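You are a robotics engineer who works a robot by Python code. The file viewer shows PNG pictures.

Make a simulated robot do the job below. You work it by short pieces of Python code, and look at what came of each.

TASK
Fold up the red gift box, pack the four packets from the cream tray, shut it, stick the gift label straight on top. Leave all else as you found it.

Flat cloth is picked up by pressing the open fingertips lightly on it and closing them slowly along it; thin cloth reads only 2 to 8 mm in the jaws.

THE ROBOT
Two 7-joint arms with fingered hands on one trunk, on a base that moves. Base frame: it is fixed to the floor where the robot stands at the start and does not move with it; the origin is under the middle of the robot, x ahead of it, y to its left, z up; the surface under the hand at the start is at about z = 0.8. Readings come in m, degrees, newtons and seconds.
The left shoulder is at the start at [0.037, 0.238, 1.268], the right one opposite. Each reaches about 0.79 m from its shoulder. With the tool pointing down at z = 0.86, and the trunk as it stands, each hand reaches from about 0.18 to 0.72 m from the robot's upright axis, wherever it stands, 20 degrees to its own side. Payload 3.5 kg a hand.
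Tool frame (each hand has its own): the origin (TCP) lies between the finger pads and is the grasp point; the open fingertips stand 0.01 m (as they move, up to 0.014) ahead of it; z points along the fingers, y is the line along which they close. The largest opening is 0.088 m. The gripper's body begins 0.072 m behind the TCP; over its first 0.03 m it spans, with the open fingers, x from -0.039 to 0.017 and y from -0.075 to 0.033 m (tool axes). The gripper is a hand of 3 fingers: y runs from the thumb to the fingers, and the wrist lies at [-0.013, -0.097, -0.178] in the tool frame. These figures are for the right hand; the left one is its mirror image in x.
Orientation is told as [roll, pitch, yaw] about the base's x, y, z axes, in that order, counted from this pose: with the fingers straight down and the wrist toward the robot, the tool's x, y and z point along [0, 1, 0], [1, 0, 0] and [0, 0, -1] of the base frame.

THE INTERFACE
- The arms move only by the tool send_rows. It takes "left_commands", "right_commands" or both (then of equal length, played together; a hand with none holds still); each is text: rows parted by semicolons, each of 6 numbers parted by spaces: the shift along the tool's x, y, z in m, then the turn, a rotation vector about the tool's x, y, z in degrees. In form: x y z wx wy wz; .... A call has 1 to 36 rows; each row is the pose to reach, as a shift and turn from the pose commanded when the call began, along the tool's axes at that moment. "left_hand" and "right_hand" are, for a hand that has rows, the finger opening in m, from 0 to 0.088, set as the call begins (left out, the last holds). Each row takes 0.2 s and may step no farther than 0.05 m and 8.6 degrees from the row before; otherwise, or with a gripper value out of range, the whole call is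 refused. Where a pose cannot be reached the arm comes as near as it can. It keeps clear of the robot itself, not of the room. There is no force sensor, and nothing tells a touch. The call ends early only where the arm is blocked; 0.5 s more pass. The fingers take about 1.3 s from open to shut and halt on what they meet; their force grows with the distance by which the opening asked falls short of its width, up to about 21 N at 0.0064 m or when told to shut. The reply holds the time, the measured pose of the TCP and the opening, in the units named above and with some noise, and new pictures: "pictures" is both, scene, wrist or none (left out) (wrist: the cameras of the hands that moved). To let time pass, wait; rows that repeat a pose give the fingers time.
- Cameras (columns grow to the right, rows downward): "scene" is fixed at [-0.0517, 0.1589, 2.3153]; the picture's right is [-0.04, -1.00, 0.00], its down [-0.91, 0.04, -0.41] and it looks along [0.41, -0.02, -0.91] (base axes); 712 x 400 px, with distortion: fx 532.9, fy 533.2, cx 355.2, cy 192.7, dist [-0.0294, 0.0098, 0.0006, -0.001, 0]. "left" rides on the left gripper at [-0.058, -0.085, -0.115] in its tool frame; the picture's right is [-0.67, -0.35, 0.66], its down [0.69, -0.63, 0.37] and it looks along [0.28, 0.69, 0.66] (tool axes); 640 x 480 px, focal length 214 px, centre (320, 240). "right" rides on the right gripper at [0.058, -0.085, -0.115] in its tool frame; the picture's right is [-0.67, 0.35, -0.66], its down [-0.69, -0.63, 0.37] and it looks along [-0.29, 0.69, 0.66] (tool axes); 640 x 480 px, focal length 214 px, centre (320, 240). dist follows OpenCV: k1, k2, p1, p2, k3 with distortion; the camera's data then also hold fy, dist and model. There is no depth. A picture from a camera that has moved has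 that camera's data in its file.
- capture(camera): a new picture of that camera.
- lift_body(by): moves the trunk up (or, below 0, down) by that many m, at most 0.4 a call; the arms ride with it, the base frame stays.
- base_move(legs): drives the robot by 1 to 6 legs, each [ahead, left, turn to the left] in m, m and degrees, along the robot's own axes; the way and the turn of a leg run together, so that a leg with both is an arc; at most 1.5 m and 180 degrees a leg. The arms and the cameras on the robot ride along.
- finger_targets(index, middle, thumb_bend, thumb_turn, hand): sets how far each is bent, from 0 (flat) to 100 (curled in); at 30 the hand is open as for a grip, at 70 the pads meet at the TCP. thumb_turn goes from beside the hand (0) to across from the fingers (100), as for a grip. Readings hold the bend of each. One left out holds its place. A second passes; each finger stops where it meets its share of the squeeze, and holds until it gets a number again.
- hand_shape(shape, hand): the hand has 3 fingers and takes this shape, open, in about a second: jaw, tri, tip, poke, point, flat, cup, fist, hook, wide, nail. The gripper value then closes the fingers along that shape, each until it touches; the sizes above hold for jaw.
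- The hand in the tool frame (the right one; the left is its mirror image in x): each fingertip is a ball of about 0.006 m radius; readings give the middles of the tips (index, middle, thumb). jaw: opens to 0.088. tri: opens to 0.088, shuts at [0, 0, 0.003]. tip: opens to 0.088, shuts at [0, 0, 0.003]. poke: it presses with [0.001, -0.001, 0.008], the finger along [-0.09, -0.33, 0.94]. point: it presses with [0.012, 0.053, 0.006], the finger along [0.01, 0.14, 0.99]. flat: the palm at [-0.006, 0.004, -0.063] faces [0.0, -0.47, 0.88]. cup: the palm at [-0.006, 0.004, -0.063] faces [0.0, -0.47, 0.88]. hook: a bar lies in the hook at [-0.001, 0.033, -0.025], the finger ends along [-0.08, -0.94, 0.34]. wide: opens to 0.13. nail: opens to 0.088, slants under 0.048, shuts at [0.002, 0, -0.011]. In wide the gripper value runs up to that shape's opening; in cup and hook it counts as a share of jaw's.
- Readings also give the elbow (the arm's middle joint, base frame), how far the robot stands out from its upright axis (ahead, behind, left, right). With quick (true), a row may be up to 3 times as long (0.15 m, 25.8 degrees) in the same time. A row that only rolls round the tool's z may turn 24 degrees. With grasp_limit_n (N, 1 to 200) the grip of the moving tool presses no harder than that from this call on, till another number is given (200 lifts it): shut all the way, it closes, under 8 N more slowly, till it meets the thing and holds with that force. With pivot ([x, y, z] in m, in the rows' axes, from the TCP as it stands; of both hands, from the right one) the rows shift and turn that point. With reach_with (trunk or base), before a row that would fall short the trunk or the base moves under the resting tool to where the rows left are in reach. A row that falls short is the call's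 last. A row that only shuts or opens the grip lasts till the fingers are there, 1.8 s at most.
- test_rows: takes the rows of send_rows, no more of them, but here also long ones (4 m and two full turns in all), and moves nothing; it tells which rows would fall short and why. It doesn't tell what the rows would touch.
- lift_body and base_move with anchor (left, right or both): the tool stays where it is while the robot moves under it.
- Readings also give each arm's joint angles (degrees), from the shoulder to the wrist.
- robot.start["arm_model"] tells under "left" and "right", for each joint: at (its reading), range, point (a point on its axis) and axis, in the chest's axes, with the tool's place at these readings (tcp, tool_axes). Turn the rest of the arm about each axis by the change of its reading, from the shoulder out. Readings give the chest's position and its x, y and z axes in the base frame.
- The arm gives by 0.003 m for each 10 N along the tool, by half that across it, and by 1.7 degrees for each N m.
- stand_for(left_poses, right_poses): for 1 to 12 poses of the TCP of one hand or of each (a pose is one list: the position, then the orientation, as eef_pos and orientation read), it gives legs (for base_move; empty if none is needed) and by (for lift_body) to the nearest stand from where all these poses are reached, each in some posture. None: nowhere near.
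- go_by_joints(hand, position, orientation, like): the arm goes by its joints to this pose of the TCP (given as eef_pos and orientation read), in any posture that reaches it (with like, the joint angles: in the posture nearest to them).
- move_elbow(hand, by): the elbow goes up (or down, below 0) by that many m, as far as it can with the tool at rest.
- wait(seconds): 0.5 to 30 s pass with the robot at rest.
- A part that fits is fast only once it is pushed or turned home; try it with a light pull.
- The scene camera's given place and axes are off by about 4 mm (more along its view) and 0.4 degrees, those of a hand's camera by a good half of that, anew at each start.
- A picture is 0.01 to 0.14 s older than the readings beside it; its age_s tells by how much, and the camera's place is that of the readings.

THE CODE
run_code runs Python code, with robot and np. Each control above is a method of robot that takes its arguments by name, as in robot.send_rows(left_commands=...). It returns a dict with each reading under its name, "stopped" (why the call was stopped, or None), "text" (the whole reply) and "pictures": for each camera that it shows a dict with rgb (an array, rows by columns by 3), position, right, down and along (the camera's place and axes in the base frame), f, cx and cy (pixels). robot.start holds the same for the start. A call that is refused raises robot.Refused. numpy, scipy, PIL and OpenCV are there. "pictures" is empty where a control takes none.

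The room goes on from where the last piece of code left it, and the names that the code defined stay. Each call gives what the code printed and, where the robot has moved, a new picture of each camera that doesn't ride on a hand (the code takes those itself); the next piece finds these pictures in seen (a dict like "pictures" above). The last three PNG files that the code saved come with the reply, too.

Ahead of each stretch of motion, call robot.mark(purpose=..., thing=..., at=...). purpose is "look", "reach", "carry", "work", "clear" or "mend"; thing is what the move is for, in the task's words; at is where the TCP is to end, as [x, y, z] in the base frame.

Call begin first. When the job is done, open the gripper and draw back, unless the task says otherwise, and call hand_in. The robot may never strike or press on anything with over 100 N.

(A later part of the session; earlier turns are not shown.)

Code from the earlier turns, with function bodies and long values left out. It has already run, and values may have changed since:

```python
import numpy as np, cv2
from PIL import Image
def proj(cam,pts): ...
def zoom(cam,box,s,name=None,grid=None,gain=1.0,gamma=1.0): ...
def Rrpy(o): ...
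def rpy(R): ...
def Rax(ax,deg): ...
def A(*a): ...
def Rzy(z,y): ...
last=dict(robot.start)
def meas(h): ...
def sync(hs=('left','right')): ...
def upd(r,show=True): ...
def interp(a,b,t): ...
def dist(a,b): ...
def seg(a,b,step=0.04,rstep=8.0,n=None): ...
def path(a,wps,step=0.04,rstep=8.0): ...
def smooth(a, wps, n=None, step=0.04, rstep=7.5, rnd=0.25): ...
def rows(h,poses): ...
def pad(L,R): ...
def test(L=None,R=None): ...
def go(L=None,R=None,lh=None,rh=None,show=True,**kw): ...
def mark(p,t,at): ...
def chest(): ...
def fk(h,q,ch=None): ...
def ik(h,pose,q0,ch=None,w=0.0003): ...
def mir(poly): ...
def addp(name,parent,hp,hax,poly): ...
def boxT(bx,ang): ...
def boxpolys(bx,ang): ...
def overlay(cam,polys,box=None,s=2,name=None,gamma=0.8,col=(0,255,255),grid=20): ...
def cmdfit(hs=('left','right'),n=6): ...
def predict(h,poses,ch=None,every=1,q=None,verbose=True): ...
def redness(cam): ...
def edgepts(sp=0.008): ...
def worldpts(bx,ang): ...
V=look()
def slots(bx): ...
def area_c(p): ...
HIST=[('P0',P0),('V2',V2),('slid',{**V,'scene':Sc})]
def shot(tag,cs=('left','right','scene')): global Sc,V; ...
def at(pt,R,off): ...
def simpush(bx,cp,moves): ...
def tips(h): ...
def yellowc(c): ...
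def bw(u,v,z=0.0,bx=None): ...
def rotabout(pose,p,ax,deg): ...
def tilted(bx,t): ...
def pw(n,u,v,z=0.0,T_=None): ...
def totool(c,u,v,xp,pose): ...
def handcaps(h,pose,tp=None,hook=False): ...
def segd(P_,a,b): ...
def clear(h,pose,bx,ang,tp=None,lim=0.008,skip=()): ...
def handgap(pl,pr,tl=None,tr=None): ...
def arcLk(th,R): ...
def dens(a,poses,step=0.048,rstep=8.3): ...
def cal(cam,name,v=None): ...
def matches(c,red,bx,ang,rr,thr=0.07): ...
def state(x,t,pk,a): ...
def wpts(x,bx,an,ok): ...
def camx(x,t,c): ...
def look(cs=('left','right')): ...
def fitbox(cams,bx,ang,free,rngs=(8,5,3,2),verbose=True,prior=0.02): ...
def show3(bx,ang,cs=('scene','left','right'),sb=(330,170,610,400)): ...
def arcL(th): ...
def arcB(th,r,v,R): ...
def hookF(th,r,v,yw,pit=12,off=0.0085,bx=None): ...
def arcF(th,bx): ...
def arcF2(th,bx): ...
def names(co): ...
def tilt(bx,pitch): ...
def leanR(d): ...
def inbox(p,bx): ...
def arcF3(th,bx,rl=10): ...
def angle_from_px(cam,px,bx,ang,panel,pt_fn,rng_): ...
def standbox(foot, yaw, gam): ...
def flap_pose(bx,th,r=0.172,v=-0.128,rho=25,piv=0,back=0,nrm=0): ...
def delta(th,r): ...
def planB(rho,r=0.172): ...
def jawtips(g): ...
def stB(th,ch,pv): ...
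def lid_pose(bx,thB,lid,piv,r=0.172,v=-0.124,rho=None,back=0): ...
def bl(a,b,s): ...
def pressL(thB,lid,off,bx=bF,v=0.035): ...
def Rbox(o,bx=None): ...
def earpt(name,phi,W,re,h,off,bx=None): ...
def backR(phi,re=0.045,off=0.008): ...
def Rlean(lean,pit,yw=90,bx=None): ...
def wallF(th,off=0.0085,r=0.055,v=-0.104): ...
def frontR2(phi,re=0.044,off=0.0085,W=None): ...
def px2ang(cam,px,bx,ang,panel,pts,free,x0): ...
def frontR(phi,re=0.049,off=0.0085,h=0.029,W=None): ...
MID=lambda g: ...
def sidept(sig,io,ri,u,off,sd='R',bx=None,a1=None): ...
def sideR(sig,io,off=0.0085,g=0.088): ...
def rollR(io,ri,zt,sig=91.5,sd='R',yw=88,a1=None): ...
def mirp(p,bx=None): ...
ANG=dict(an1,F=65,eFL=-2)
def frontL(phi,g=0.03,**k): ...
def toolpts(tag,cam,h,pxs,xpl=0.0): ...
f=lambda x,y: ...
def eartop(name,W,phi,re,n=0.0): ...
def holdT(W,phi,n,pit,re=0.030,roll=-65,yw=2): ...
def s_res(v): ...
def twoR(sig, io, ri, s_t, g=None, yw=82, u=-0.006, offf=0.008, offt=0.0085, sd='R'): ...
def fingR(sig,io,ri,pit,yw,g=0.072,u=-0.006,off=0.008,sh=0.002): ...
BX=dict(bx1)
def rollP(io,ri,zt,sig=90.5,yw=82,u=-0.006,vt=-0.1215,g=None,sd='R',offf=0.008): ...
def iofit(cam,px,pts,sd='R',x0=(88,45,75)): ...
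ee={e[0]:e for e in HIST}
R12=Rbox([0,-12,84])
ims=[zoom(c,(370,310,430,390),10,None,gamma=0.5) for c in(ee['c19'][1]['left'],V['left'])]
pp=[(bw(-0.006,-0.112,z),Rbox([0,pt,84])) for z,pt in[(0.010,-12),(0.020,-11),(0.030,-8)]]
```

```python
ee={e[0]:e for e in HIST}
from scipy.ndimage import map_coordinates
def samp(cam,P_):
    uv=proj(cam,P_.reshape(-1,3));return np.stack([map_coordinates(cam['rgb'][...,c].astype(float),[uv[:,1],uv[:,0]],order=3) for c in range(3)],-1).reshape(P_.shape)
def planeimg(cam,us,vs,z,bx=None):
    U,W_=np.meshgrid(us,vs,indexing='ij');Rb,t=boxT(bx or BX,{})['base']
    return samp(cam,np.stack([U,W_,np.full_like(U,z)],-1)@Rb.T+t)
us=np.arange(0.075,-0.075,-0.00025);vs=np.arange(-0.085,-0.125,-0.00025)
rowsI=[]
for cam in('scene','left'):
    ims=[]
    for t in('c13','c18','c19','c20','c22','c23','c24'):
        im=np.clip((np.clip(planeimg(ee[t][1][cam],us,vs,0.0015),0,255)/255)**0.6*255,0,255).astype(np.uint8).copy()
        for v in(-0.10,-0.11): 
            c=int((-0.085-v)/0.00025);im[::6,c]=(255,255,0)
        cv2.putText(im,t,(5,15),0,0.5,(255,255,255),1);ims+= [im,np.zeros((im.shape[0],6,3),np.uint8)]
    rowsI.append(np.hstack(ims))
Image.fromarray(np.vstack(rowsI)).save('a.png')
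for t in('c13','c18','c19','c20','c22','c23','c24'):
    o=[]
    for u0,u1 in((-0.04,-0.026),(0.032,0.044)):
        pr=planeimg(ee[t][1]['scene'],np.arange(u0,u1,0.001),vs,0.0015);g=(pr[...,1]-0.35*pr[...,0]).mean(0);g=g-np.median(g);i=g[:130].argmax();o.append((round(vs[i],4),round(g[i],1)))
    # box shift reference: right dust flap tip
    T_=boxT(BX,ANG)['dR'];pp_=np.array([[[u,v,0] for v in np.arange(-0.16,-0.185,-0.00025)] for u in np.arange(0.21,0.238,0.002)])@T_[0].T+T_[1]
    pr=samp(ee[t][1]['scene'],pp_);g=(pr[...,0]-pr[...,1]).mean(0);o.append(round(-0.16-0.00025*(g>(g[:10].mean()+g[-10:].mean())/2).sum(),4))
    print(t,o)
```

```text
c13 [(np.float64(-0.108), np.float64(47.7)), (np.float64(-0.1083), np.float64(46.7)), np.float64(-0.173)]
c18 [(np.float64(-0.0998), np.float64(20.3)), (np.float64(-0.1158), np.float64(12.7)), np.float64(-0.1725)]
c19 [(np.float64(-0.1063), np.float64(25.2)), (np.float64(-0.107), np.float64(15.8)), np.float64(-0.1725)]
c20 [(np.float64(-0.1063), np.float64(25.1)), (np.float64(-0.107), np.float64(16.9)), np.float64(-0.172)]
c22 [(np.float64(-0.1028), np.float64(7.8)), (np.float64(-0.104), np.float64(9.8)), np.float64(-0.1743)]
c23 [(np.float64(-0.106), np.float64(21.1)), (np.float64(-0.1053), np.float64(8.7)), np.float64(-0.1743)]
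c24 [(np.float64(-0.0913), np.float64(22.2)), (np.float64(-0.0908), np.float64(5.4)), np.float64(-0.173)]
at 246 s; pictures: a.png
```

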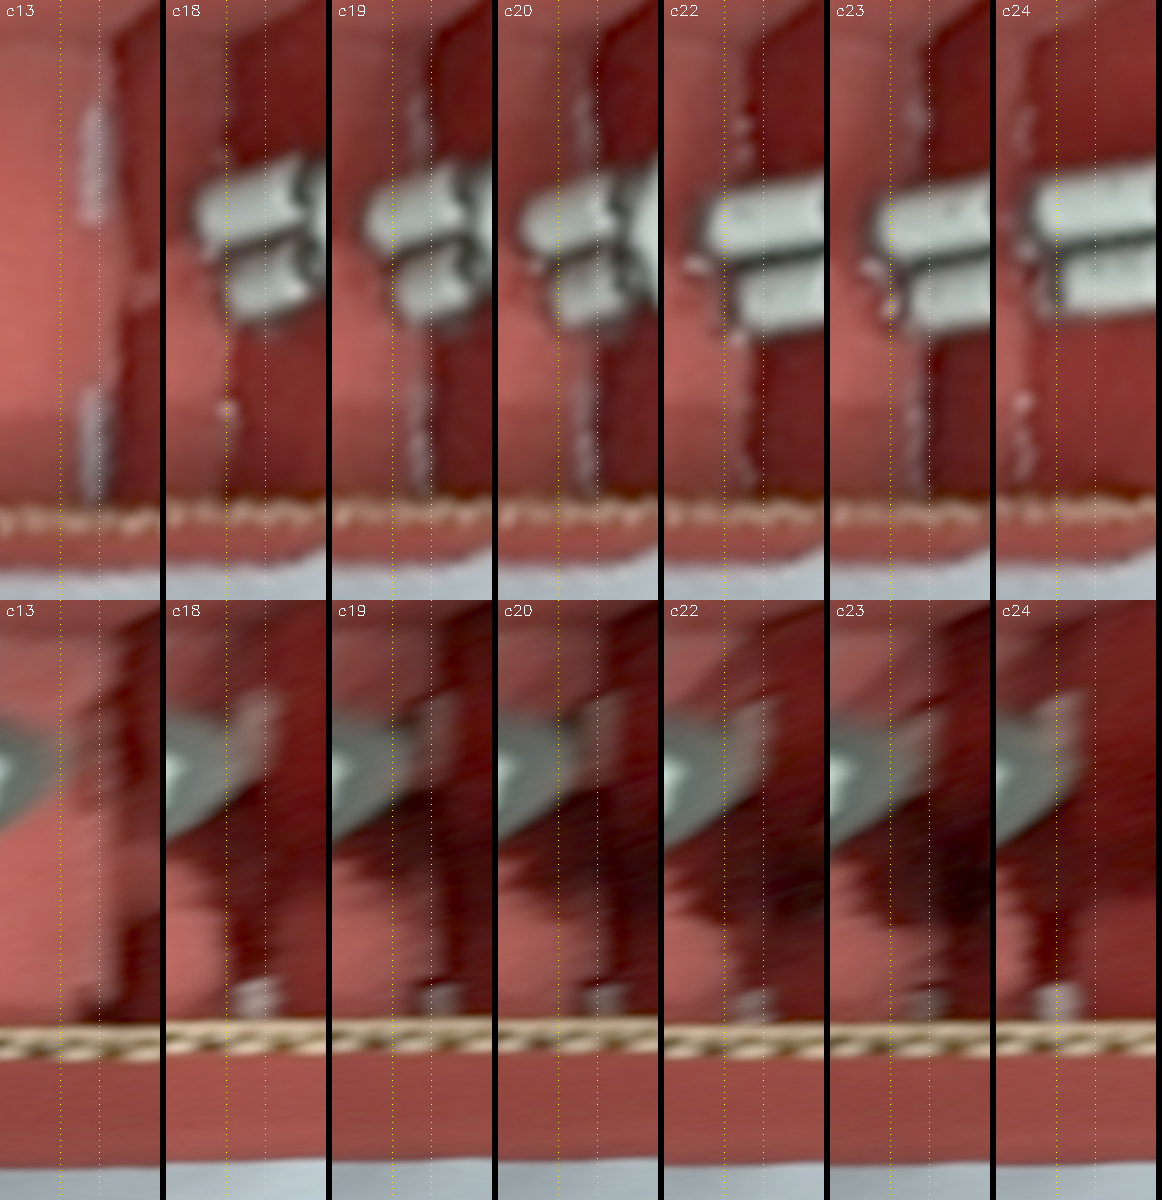

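```python
pp=[(bw(-0.006,-0.1125,z),Rbox([0,pt,84])) for z,pt in[(0.028,-10),(0.024,-12),(0.018,-12),(0.011,-12),(0.004,-12),(-0.002,-12)]]
go(None,pp,rh=0.0,grasp_limit_n=200)
def tabview(tags):
    rowsI=[];ee={e[0]:e for e in HIST}
    for cam in('scene','left'):
        ims=[]
        for t in tags:
            im=np.clip((np.clip(planeimg(ee[t][1][cam],us,vs,0.0015),0,255)/255)**0.6*255,0,255).astype(np.uint8).copy()
            for v in(-0.10,-0.11): 
                c=int((-0.085-v)/0.00025);im[::6,c]=(255,255,0)
            cv2.putText(im,t,(5,15),0,0.5,(255,255,255),1);ims+= [im,np.zeros((im.shape[0],6,3),np.uint8)]
        rowsI.append(np.hstack(ims))
    Image.fromarray(np.vstack(rowsI)).save('t.png')
shot('c25')
zoom(V['right'],(200,120,420,340),5,'r.png',grid=20,gamma=0.55)
zoom(V['left'],(350,250,520,420),7,'l.png',grid=10,gamma=0.55)
tabview(['c13','c19','c23','c25'])
print(last['right_fingertips'],inbox(tips('right'),BX).round(4))
```

```text
t 247.2 stopped None
left [ 0.3312 -0.0999  0.8831] [-87.1  -8.4  12.9] err mm [-2.7  0.3  4. ] 0.4deg gap 0.0749 [40.0, 51.0, 34.0, 95.0] q [27.1, 47.1, -40.1, 95.3, 37.2, 14.3, 84.9] elb [-0.0326, 0.208, 0.935]
right [ 0.3625 -0.3152  0.8175] [  0.  -12.   94.9] err mm [ 1.6  0.2 17.8] 0.3deg gap 0.0189 [60.0, 58.0, 65.0, 100.0] q [85.6, 38.8, -100.7, 54.6, -33.7, 62.0, 65.0] elb [0.1573, -0.5523, 1.0996]
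  | right joints allow a turn about the tool's z of: [200.0, -20.0]
[[0.0061, 0.0167, 0.0029], [-0.0085, 0.02, 0.0022], [-0.0004, -0.0078, 0.0014]] [[-0.0086 -0.0951  0.0164]
 [ 0.0062 -0.0936  0.0178]
 [-0.0048 -0.1199  0.0128]]
at 247 s; pictures: scene, r.png, l.png, t.png
```

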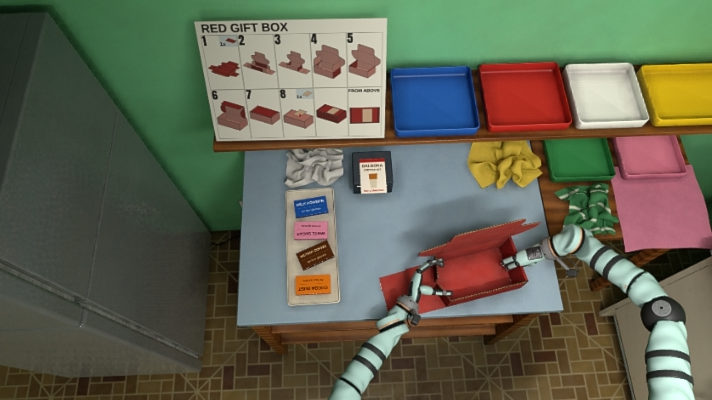

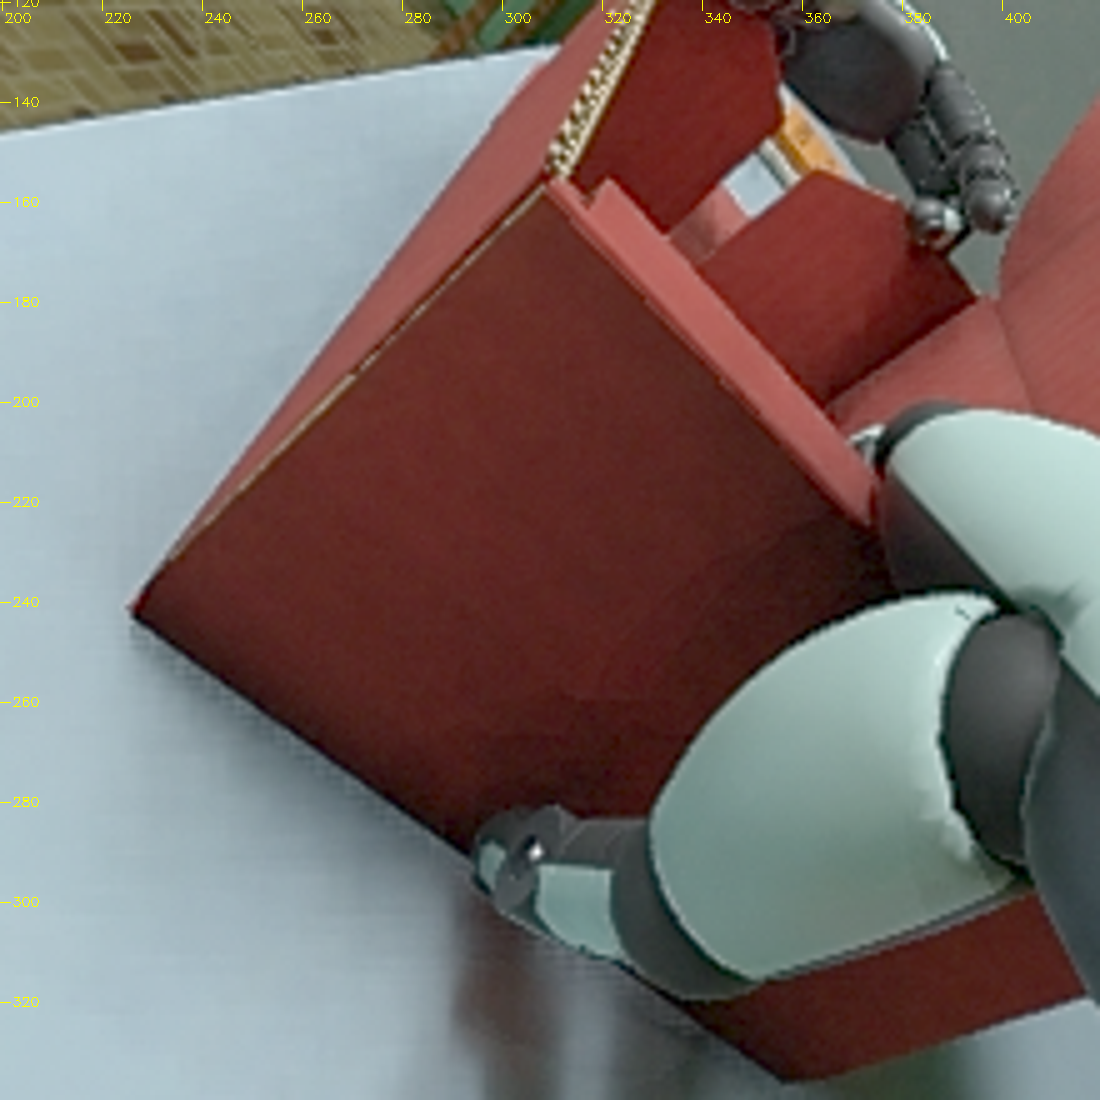

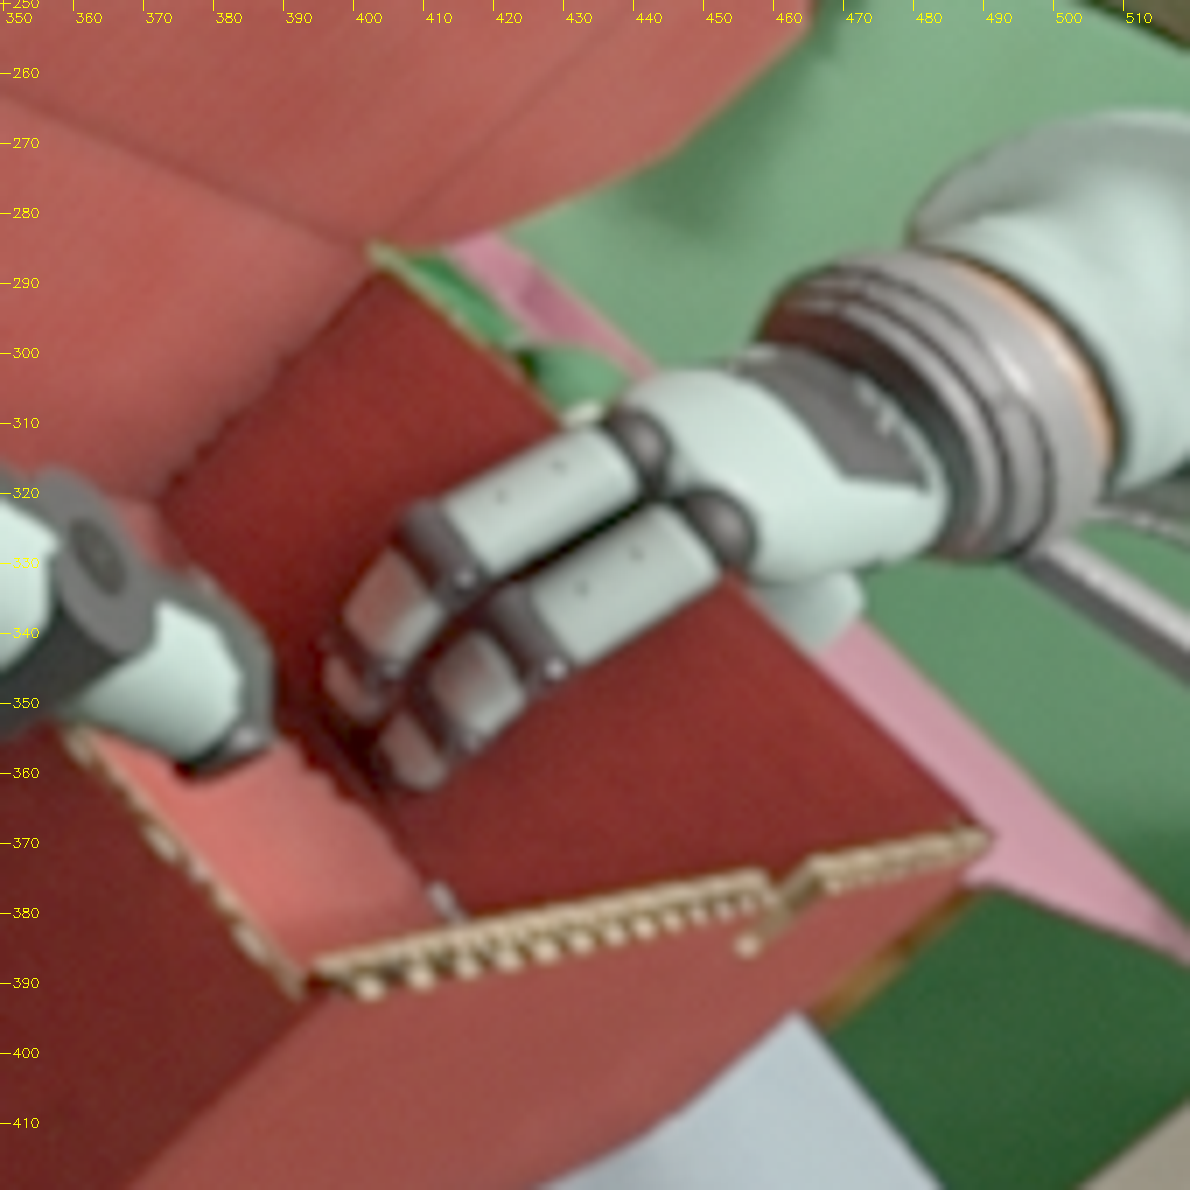

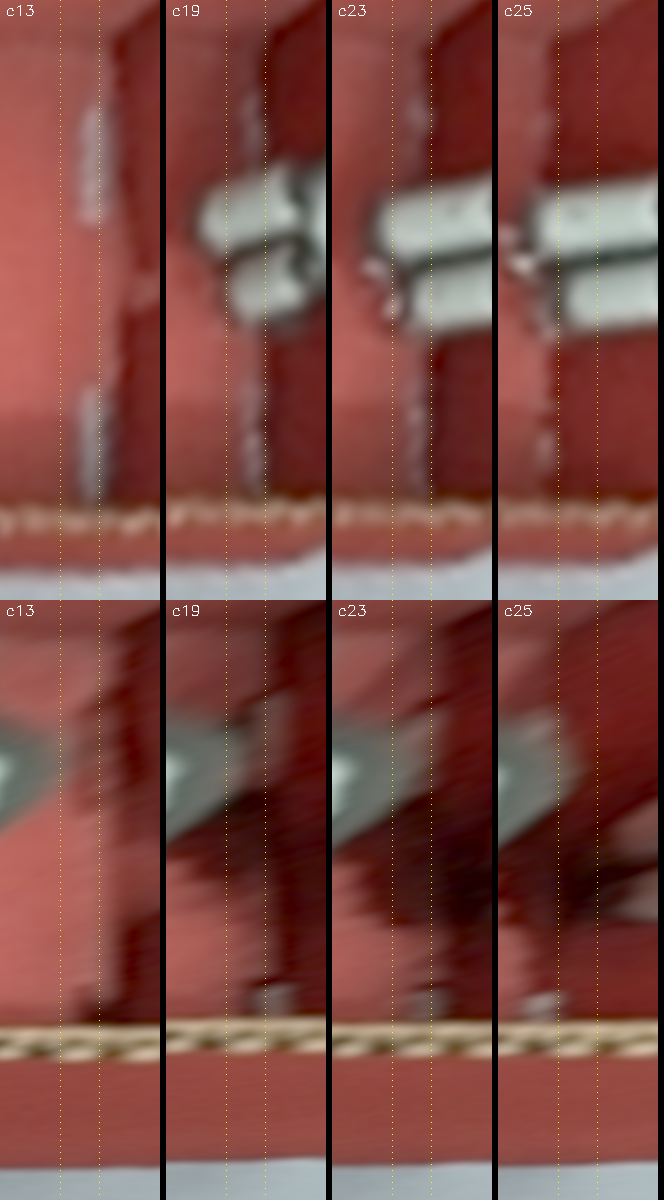

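```python
pp=[(bw(-0.006,-0.1125,z),R12) for z in[0.010,0.018,0.019,0.019]]
go(None,pp,rh=0.0)
print(last['right_fingertips'],inbox(tips('right'),BX).round(4))
shot('c26');tabview(['c13','c19','c23','c25','c26'])
zoom(V['right'],(200,120,420,340),5,'r.png',grid=20,gamma=0.55);
```

```text
t 248.3 stopped None
left [ 0.3346 -0.1004  0.8824] [-87.   -8.4  12.9] err mm [ 0.7 -0.2  3.3] 0.4deg gap 0.0759 [40.0, 52.0, 34.0, 94.0] q [26.6, 47.1, -39.3, 96.2, 37.4, 13.7, 84.7] elb [-0.0292, 0.2098, 0.9311]
right [ 0.3624 -0.3178  0.8205] [  0.1 -11.2  95. ] err mm [ 1.5 -2.4 -0.2] 0.8deg gap 0.0124 [68.0, 65.0, 69.0, 100.0] q [86.8, 40.5, -101.2, 58.1, -34.1, 60.2, 67.0] elb [0.1544, -0.5574, 1.1069]
  | right joints allow a turn about the tool's z of: [200.0, -30.0]
[[0.0036, 0.0116, 0.0003], [-0.0094, 0.0134, 0.0002], [0.0006, -0.0062, 0.002]] [[-0.0074 -0.1033  0.0208]
 [ 0.0057 -0.103   0.0212]
 [-0.0062 -0.1207  0.0156]]
at 248 s; pictures: scene, t.png, r.png
```

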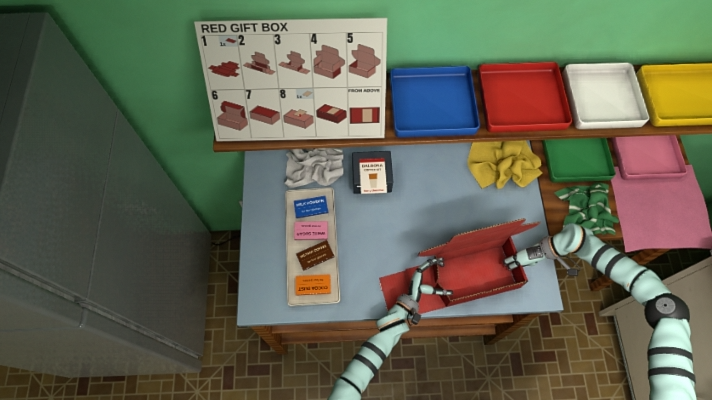

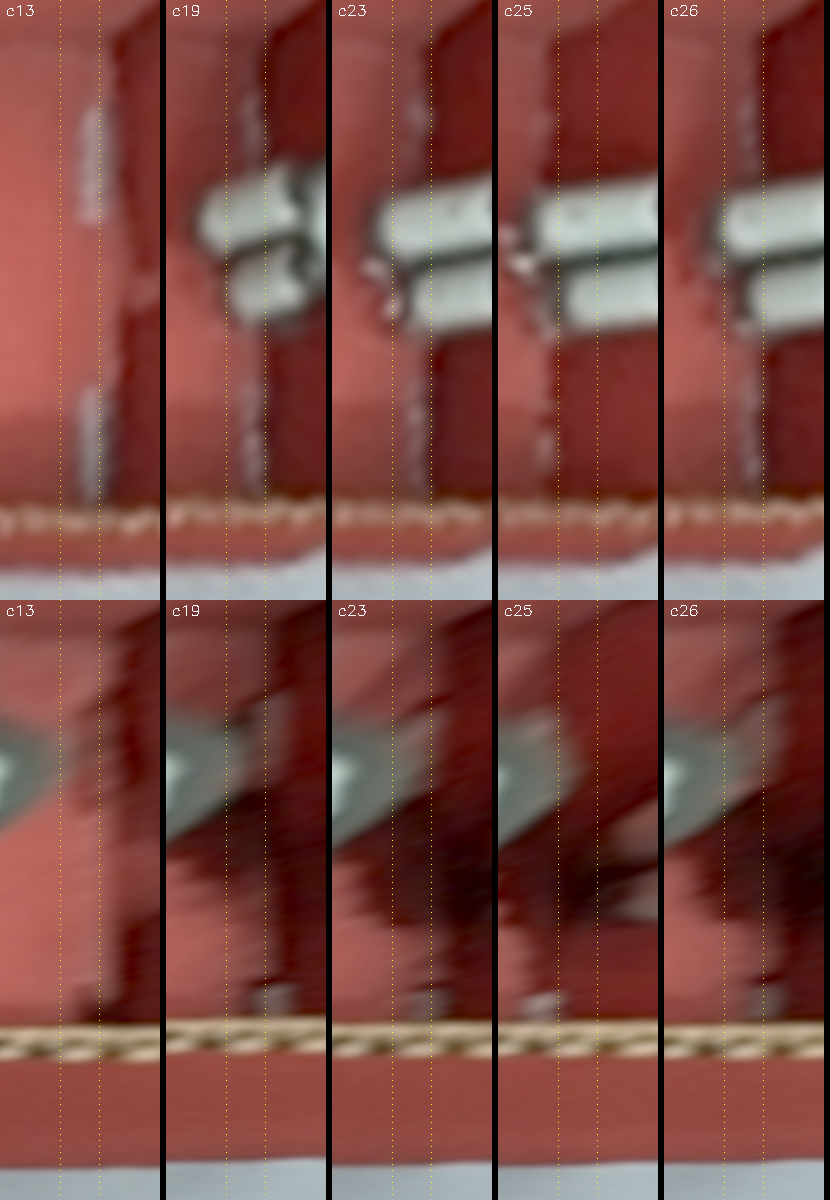

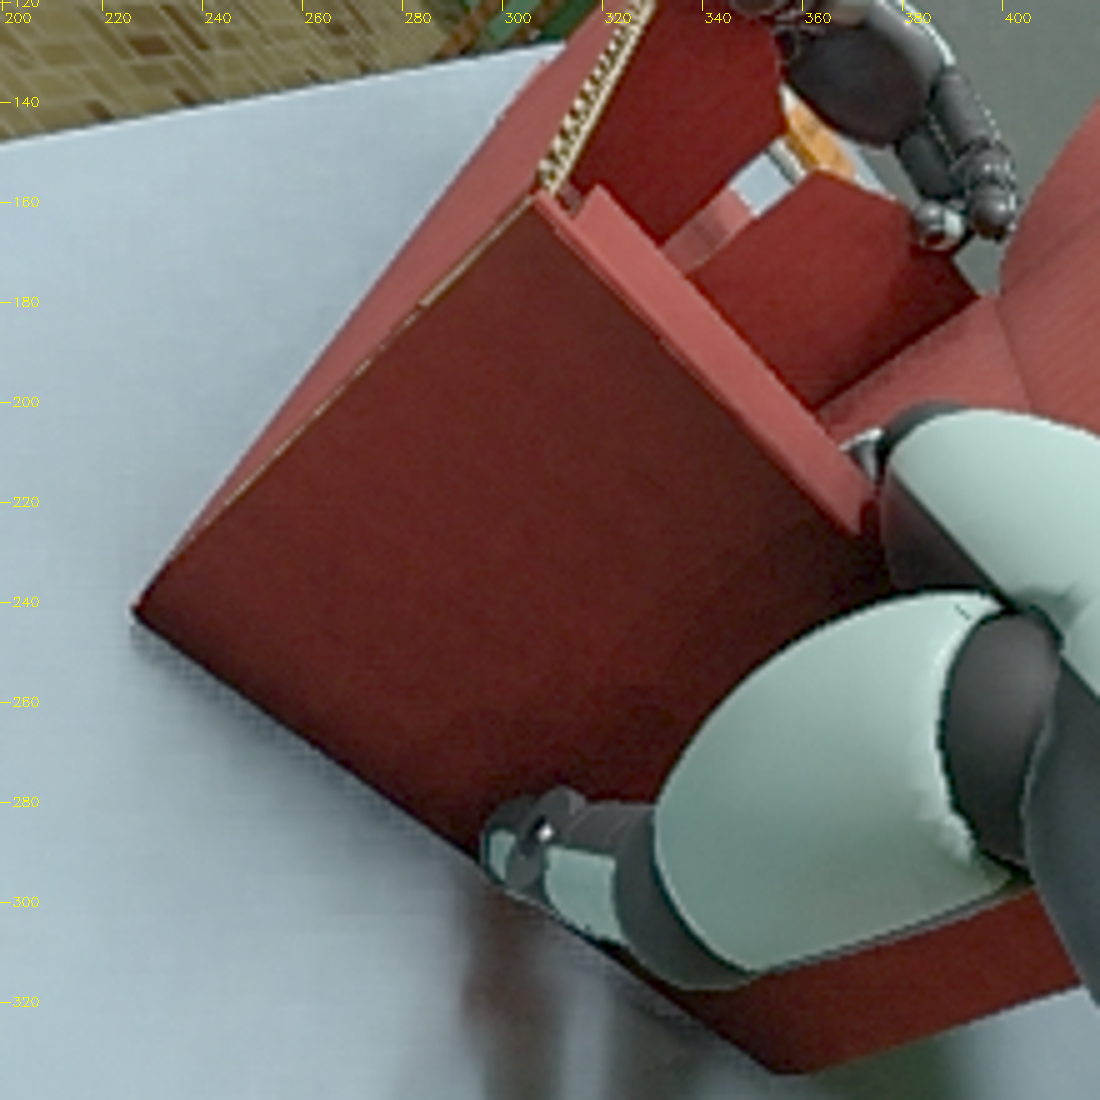

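```python
pp=[(bw(-0.006,-0.114,z),R12) for z in[0.019,0.019]]
go(None,pp,rh=0.0,grasp_limit_n=9)
print(last['right_fingertips'],inbox(tips('right'),BX).round(4))
shot('c27')
tp_=inbox(tips('right'),BX)
if tp_[:2,1].mean()<-0.0995:
    go(None,[(bw(-0.006,-0.114,z),R12) for z in[0.013,0.007,0.002,-0.002]])
    print(last['right_fingertips'],inbox(tips('right'),BX).round(4))
shot('c28');tabview(['c13','c19','c23','c25','c26','c27','c28'])
zoom(V['right'],(200,120,420,340),5,'r.png',grid=20,gamma=0.55);
zoom(V['left'],(350,250,520,420),7,'l.png',grid=10,gamma=0.55);
```

```text
t 249.1 stopped None
left [ 0.3344 -0.1001  0.8824] [-87.   -8.4  12.9] err mm [0.5 0.1 3.3] 0.4deg gap 0.0759 [40.0, 52.0, 34.0, 94.0] q [26.6, 47.2, -39.4, 96.2, 37.4, 13.7, 84.7] elb [-0.0292, 0.2098, 0.9311]
right [ 0.3619 -0.3169  0.8214] [  0.1 -11.4  95.1] err mm [0.7 0.  0.7] 0.6deg gap 0.0115 [66.0, 63.0, 71.0, 100.0] q [86.9, 40.7, -101.2, 58.2, -34.1, 60.3, 67.0] elb [0.1561, -0.5577, 1.1096]
  | right joints allow a turn about the tool's z of: [200.0, -30.0]
[[0.0047, 0.0126, 0.0021], [-0.009, 0.0152, 0.0014], [-0.001, -0.0059, 0.002]] [[-0.0087 -0.1009  0.0201]
 [ 0.0052 -0.1     0.0213]
 [-0.0049 -0.1196  0.0166]]
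t 250.2 stopped None
left [ 0.3311 -0.1012  0.8827] [-87.   -8.4  12.9] err mm [-2.8 -1.   3.6] 0.4deg gap 0.0746 [40.0, 51.0, 34.0, 95.0] q [27.1, 47.1, -40.1, 95.3, 37.2, 14.3, 84.9] elb [-0.0306, 0.2073, 0.9327]
right [ 0.3617 -0.3172  0.8169] [ -0.1 -11.8  94.9] err mm [ 0.5 -0.3 17.2] 0.4deg gap 0.0136 [66.0, 63.0, 68.0, 100.0] q [85.5, 39.0, -100.6, 54.7, -34.0, 62.0, 65.0] elb [0.1546, -0.5513, 1.1008]
  | right joints allow a turn about the tool's z of: [200.0, -20.0]
[[0.0047, 0.0126, 0.0021], [-0.0091, 0.0157, 0.0022], [-0.0007, -0.0061, 0.0016]] [[-0.0089 -0.1012  0.0157]
 [ 0.0052 -0.0997  0.0163]
 [-0.0055 -0.1201  0.0124]]
at 250 s; pictures: scene, t.png, r.png, l.png
```

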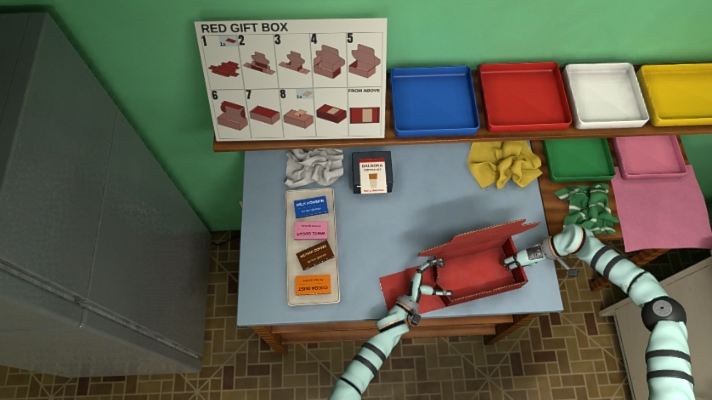

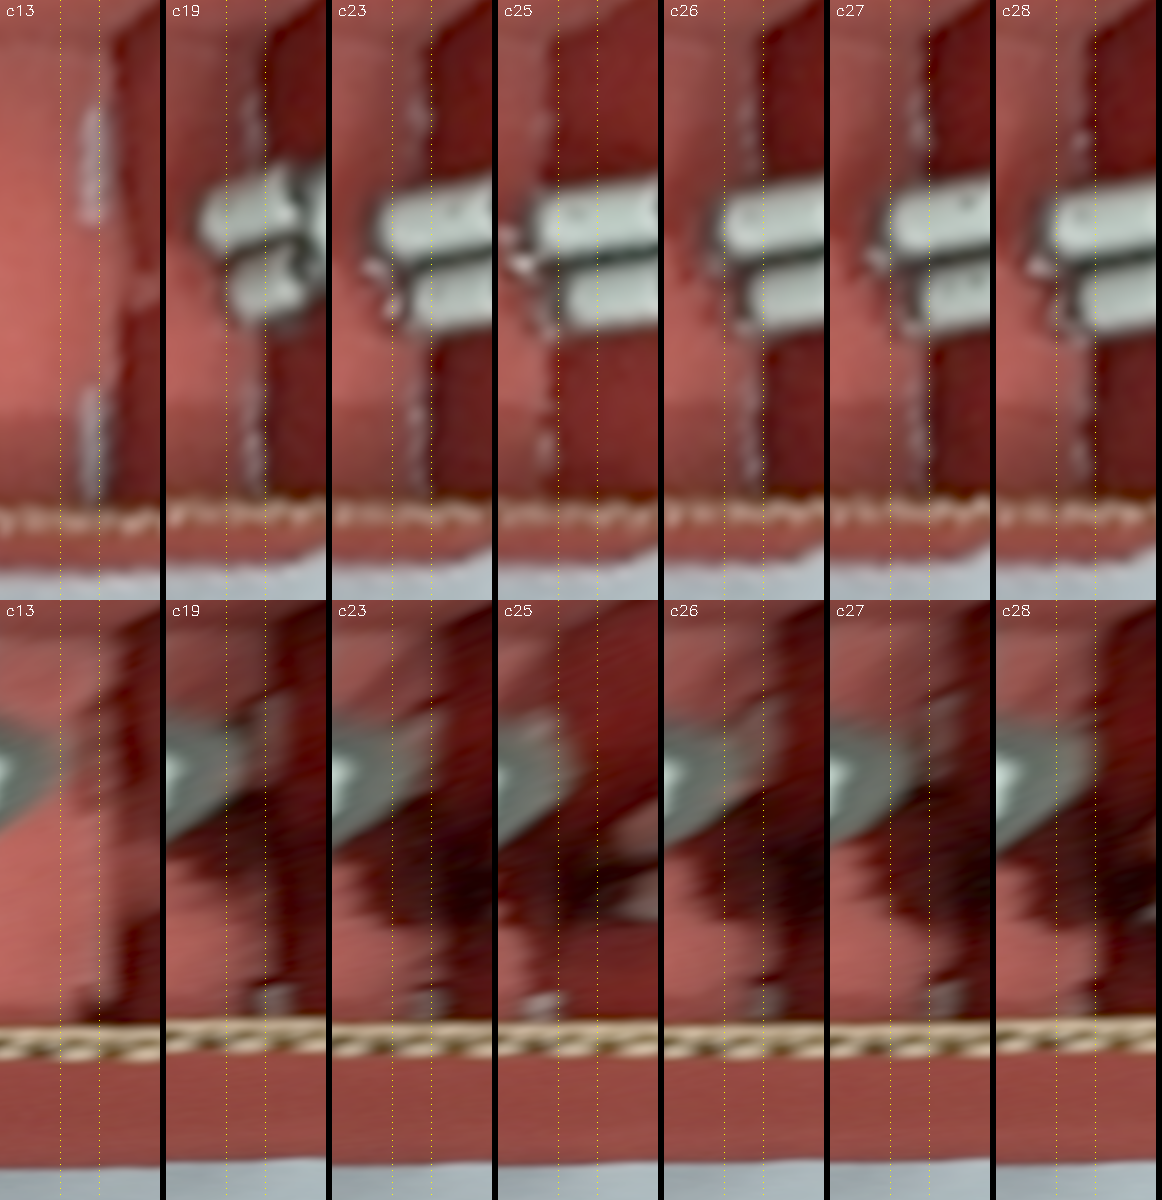

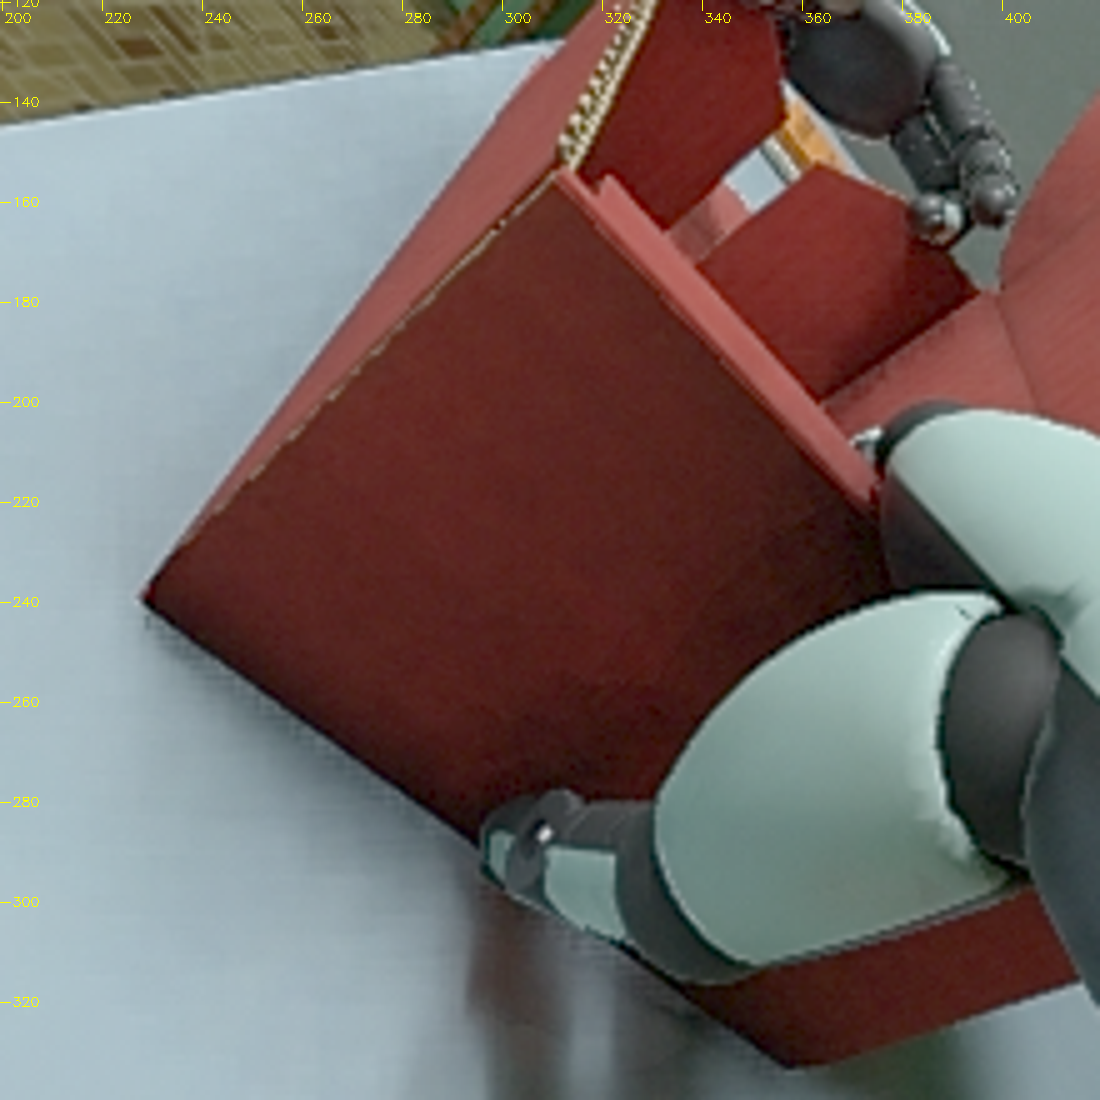

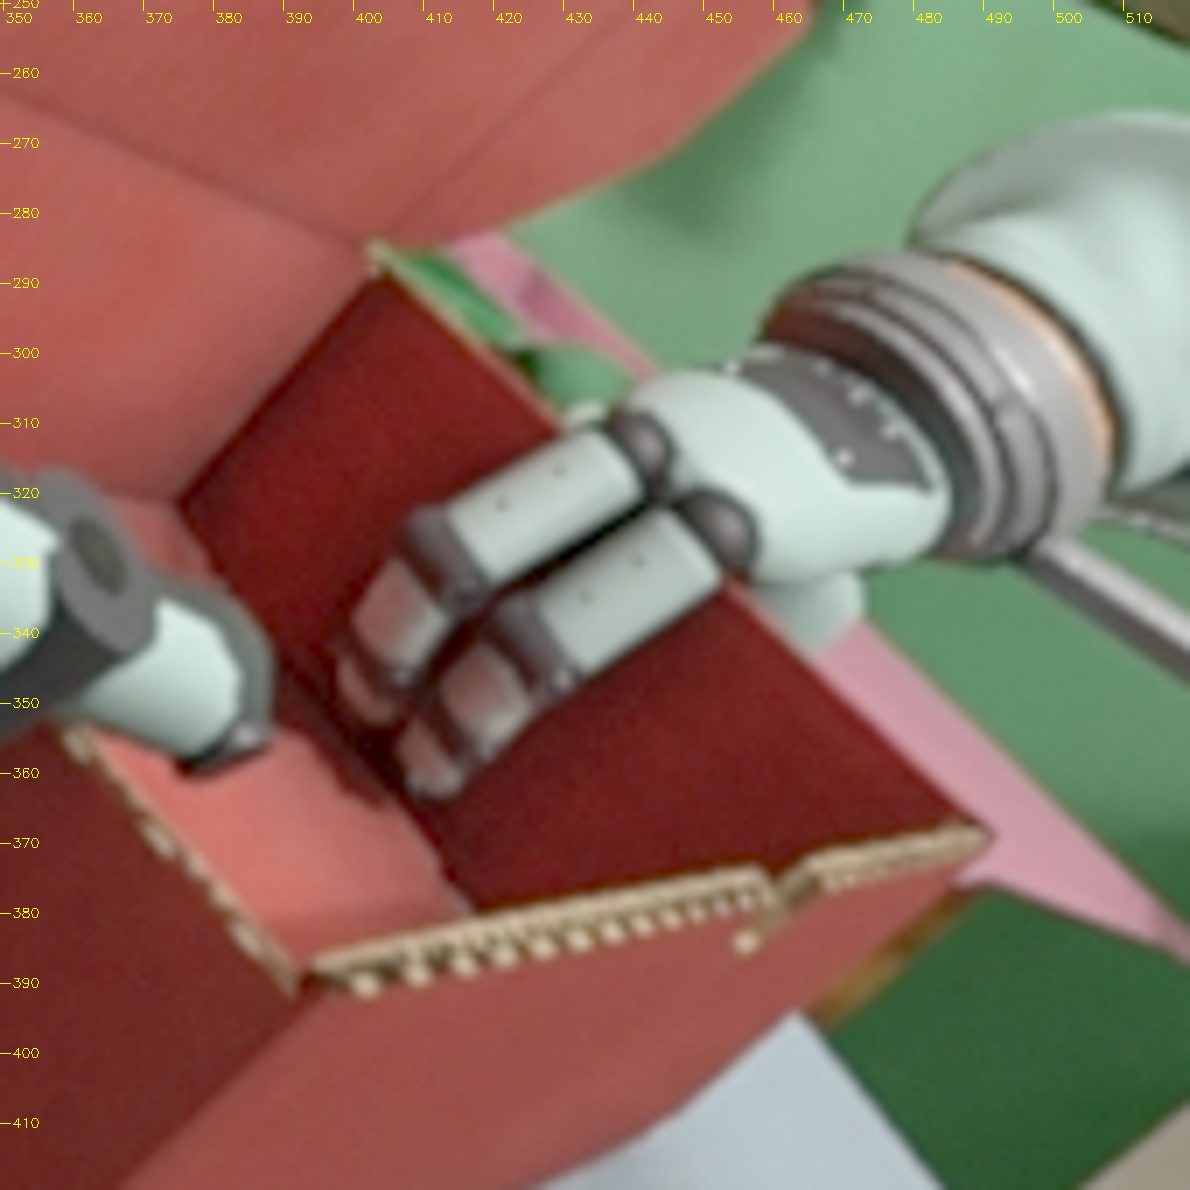

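```python
pp=[(bw(-0.006,-0.114,z),Rbox([0,pt,84])) for z,pt in[(0.002,-12),(0.012,-12),(0.024,-10),(0.034,-6)]]
go(None,pp,rh=0.03,grasp_limit_n=200)
shot('c29');tabview(['c13','c24','c28','c29'])
zoom(V['right'],(200,120,420,340),5,'r.png',grid=20,gamma=0.55);
zoom(V['left'],(350,250,520,420),7,'l.png',grid=10,gamma=0.55);
print(inbox(tips('right'),BX).round(4))
```

```text
t 251.6 stopped None
left [ 0.3345 -0.1004  0.883 ] [-87.   -8.4  12.9] err mm [ 0.6 -0.2  3.9] 0.4deg gap 0.0755 [40.0, 52.0, 34.0, 94.0] q [26.6, 47.1, -39.4, 96.2, 37.4, 13.7, 84.7] elb [-0.0327, 0.2078, 0.933]
right [ 0.363  -0.3166  0.8358] [-0.2 -6.1 95.5] err mm [1.8 0.3 0.1] 0.4deg gap 0.0298 [56.0, 55.0, 57.0, 100.0] q [91.8, 41.3, -104.7, 62.0, -36.9, 57.7, 73.6] elb [0.1599, -0.5557, 1.1346]
  | right joints allow a turn about the tool's z of: [190.0, -30.0]
[[-0.0073 -0.0923  0.0328]
 [ 0.0073 -0.092   0.0335]
 [-0.0062 -0.1347  0.0303]]
at 252 s; pictures: scene, t.png, r.png, l.png
```

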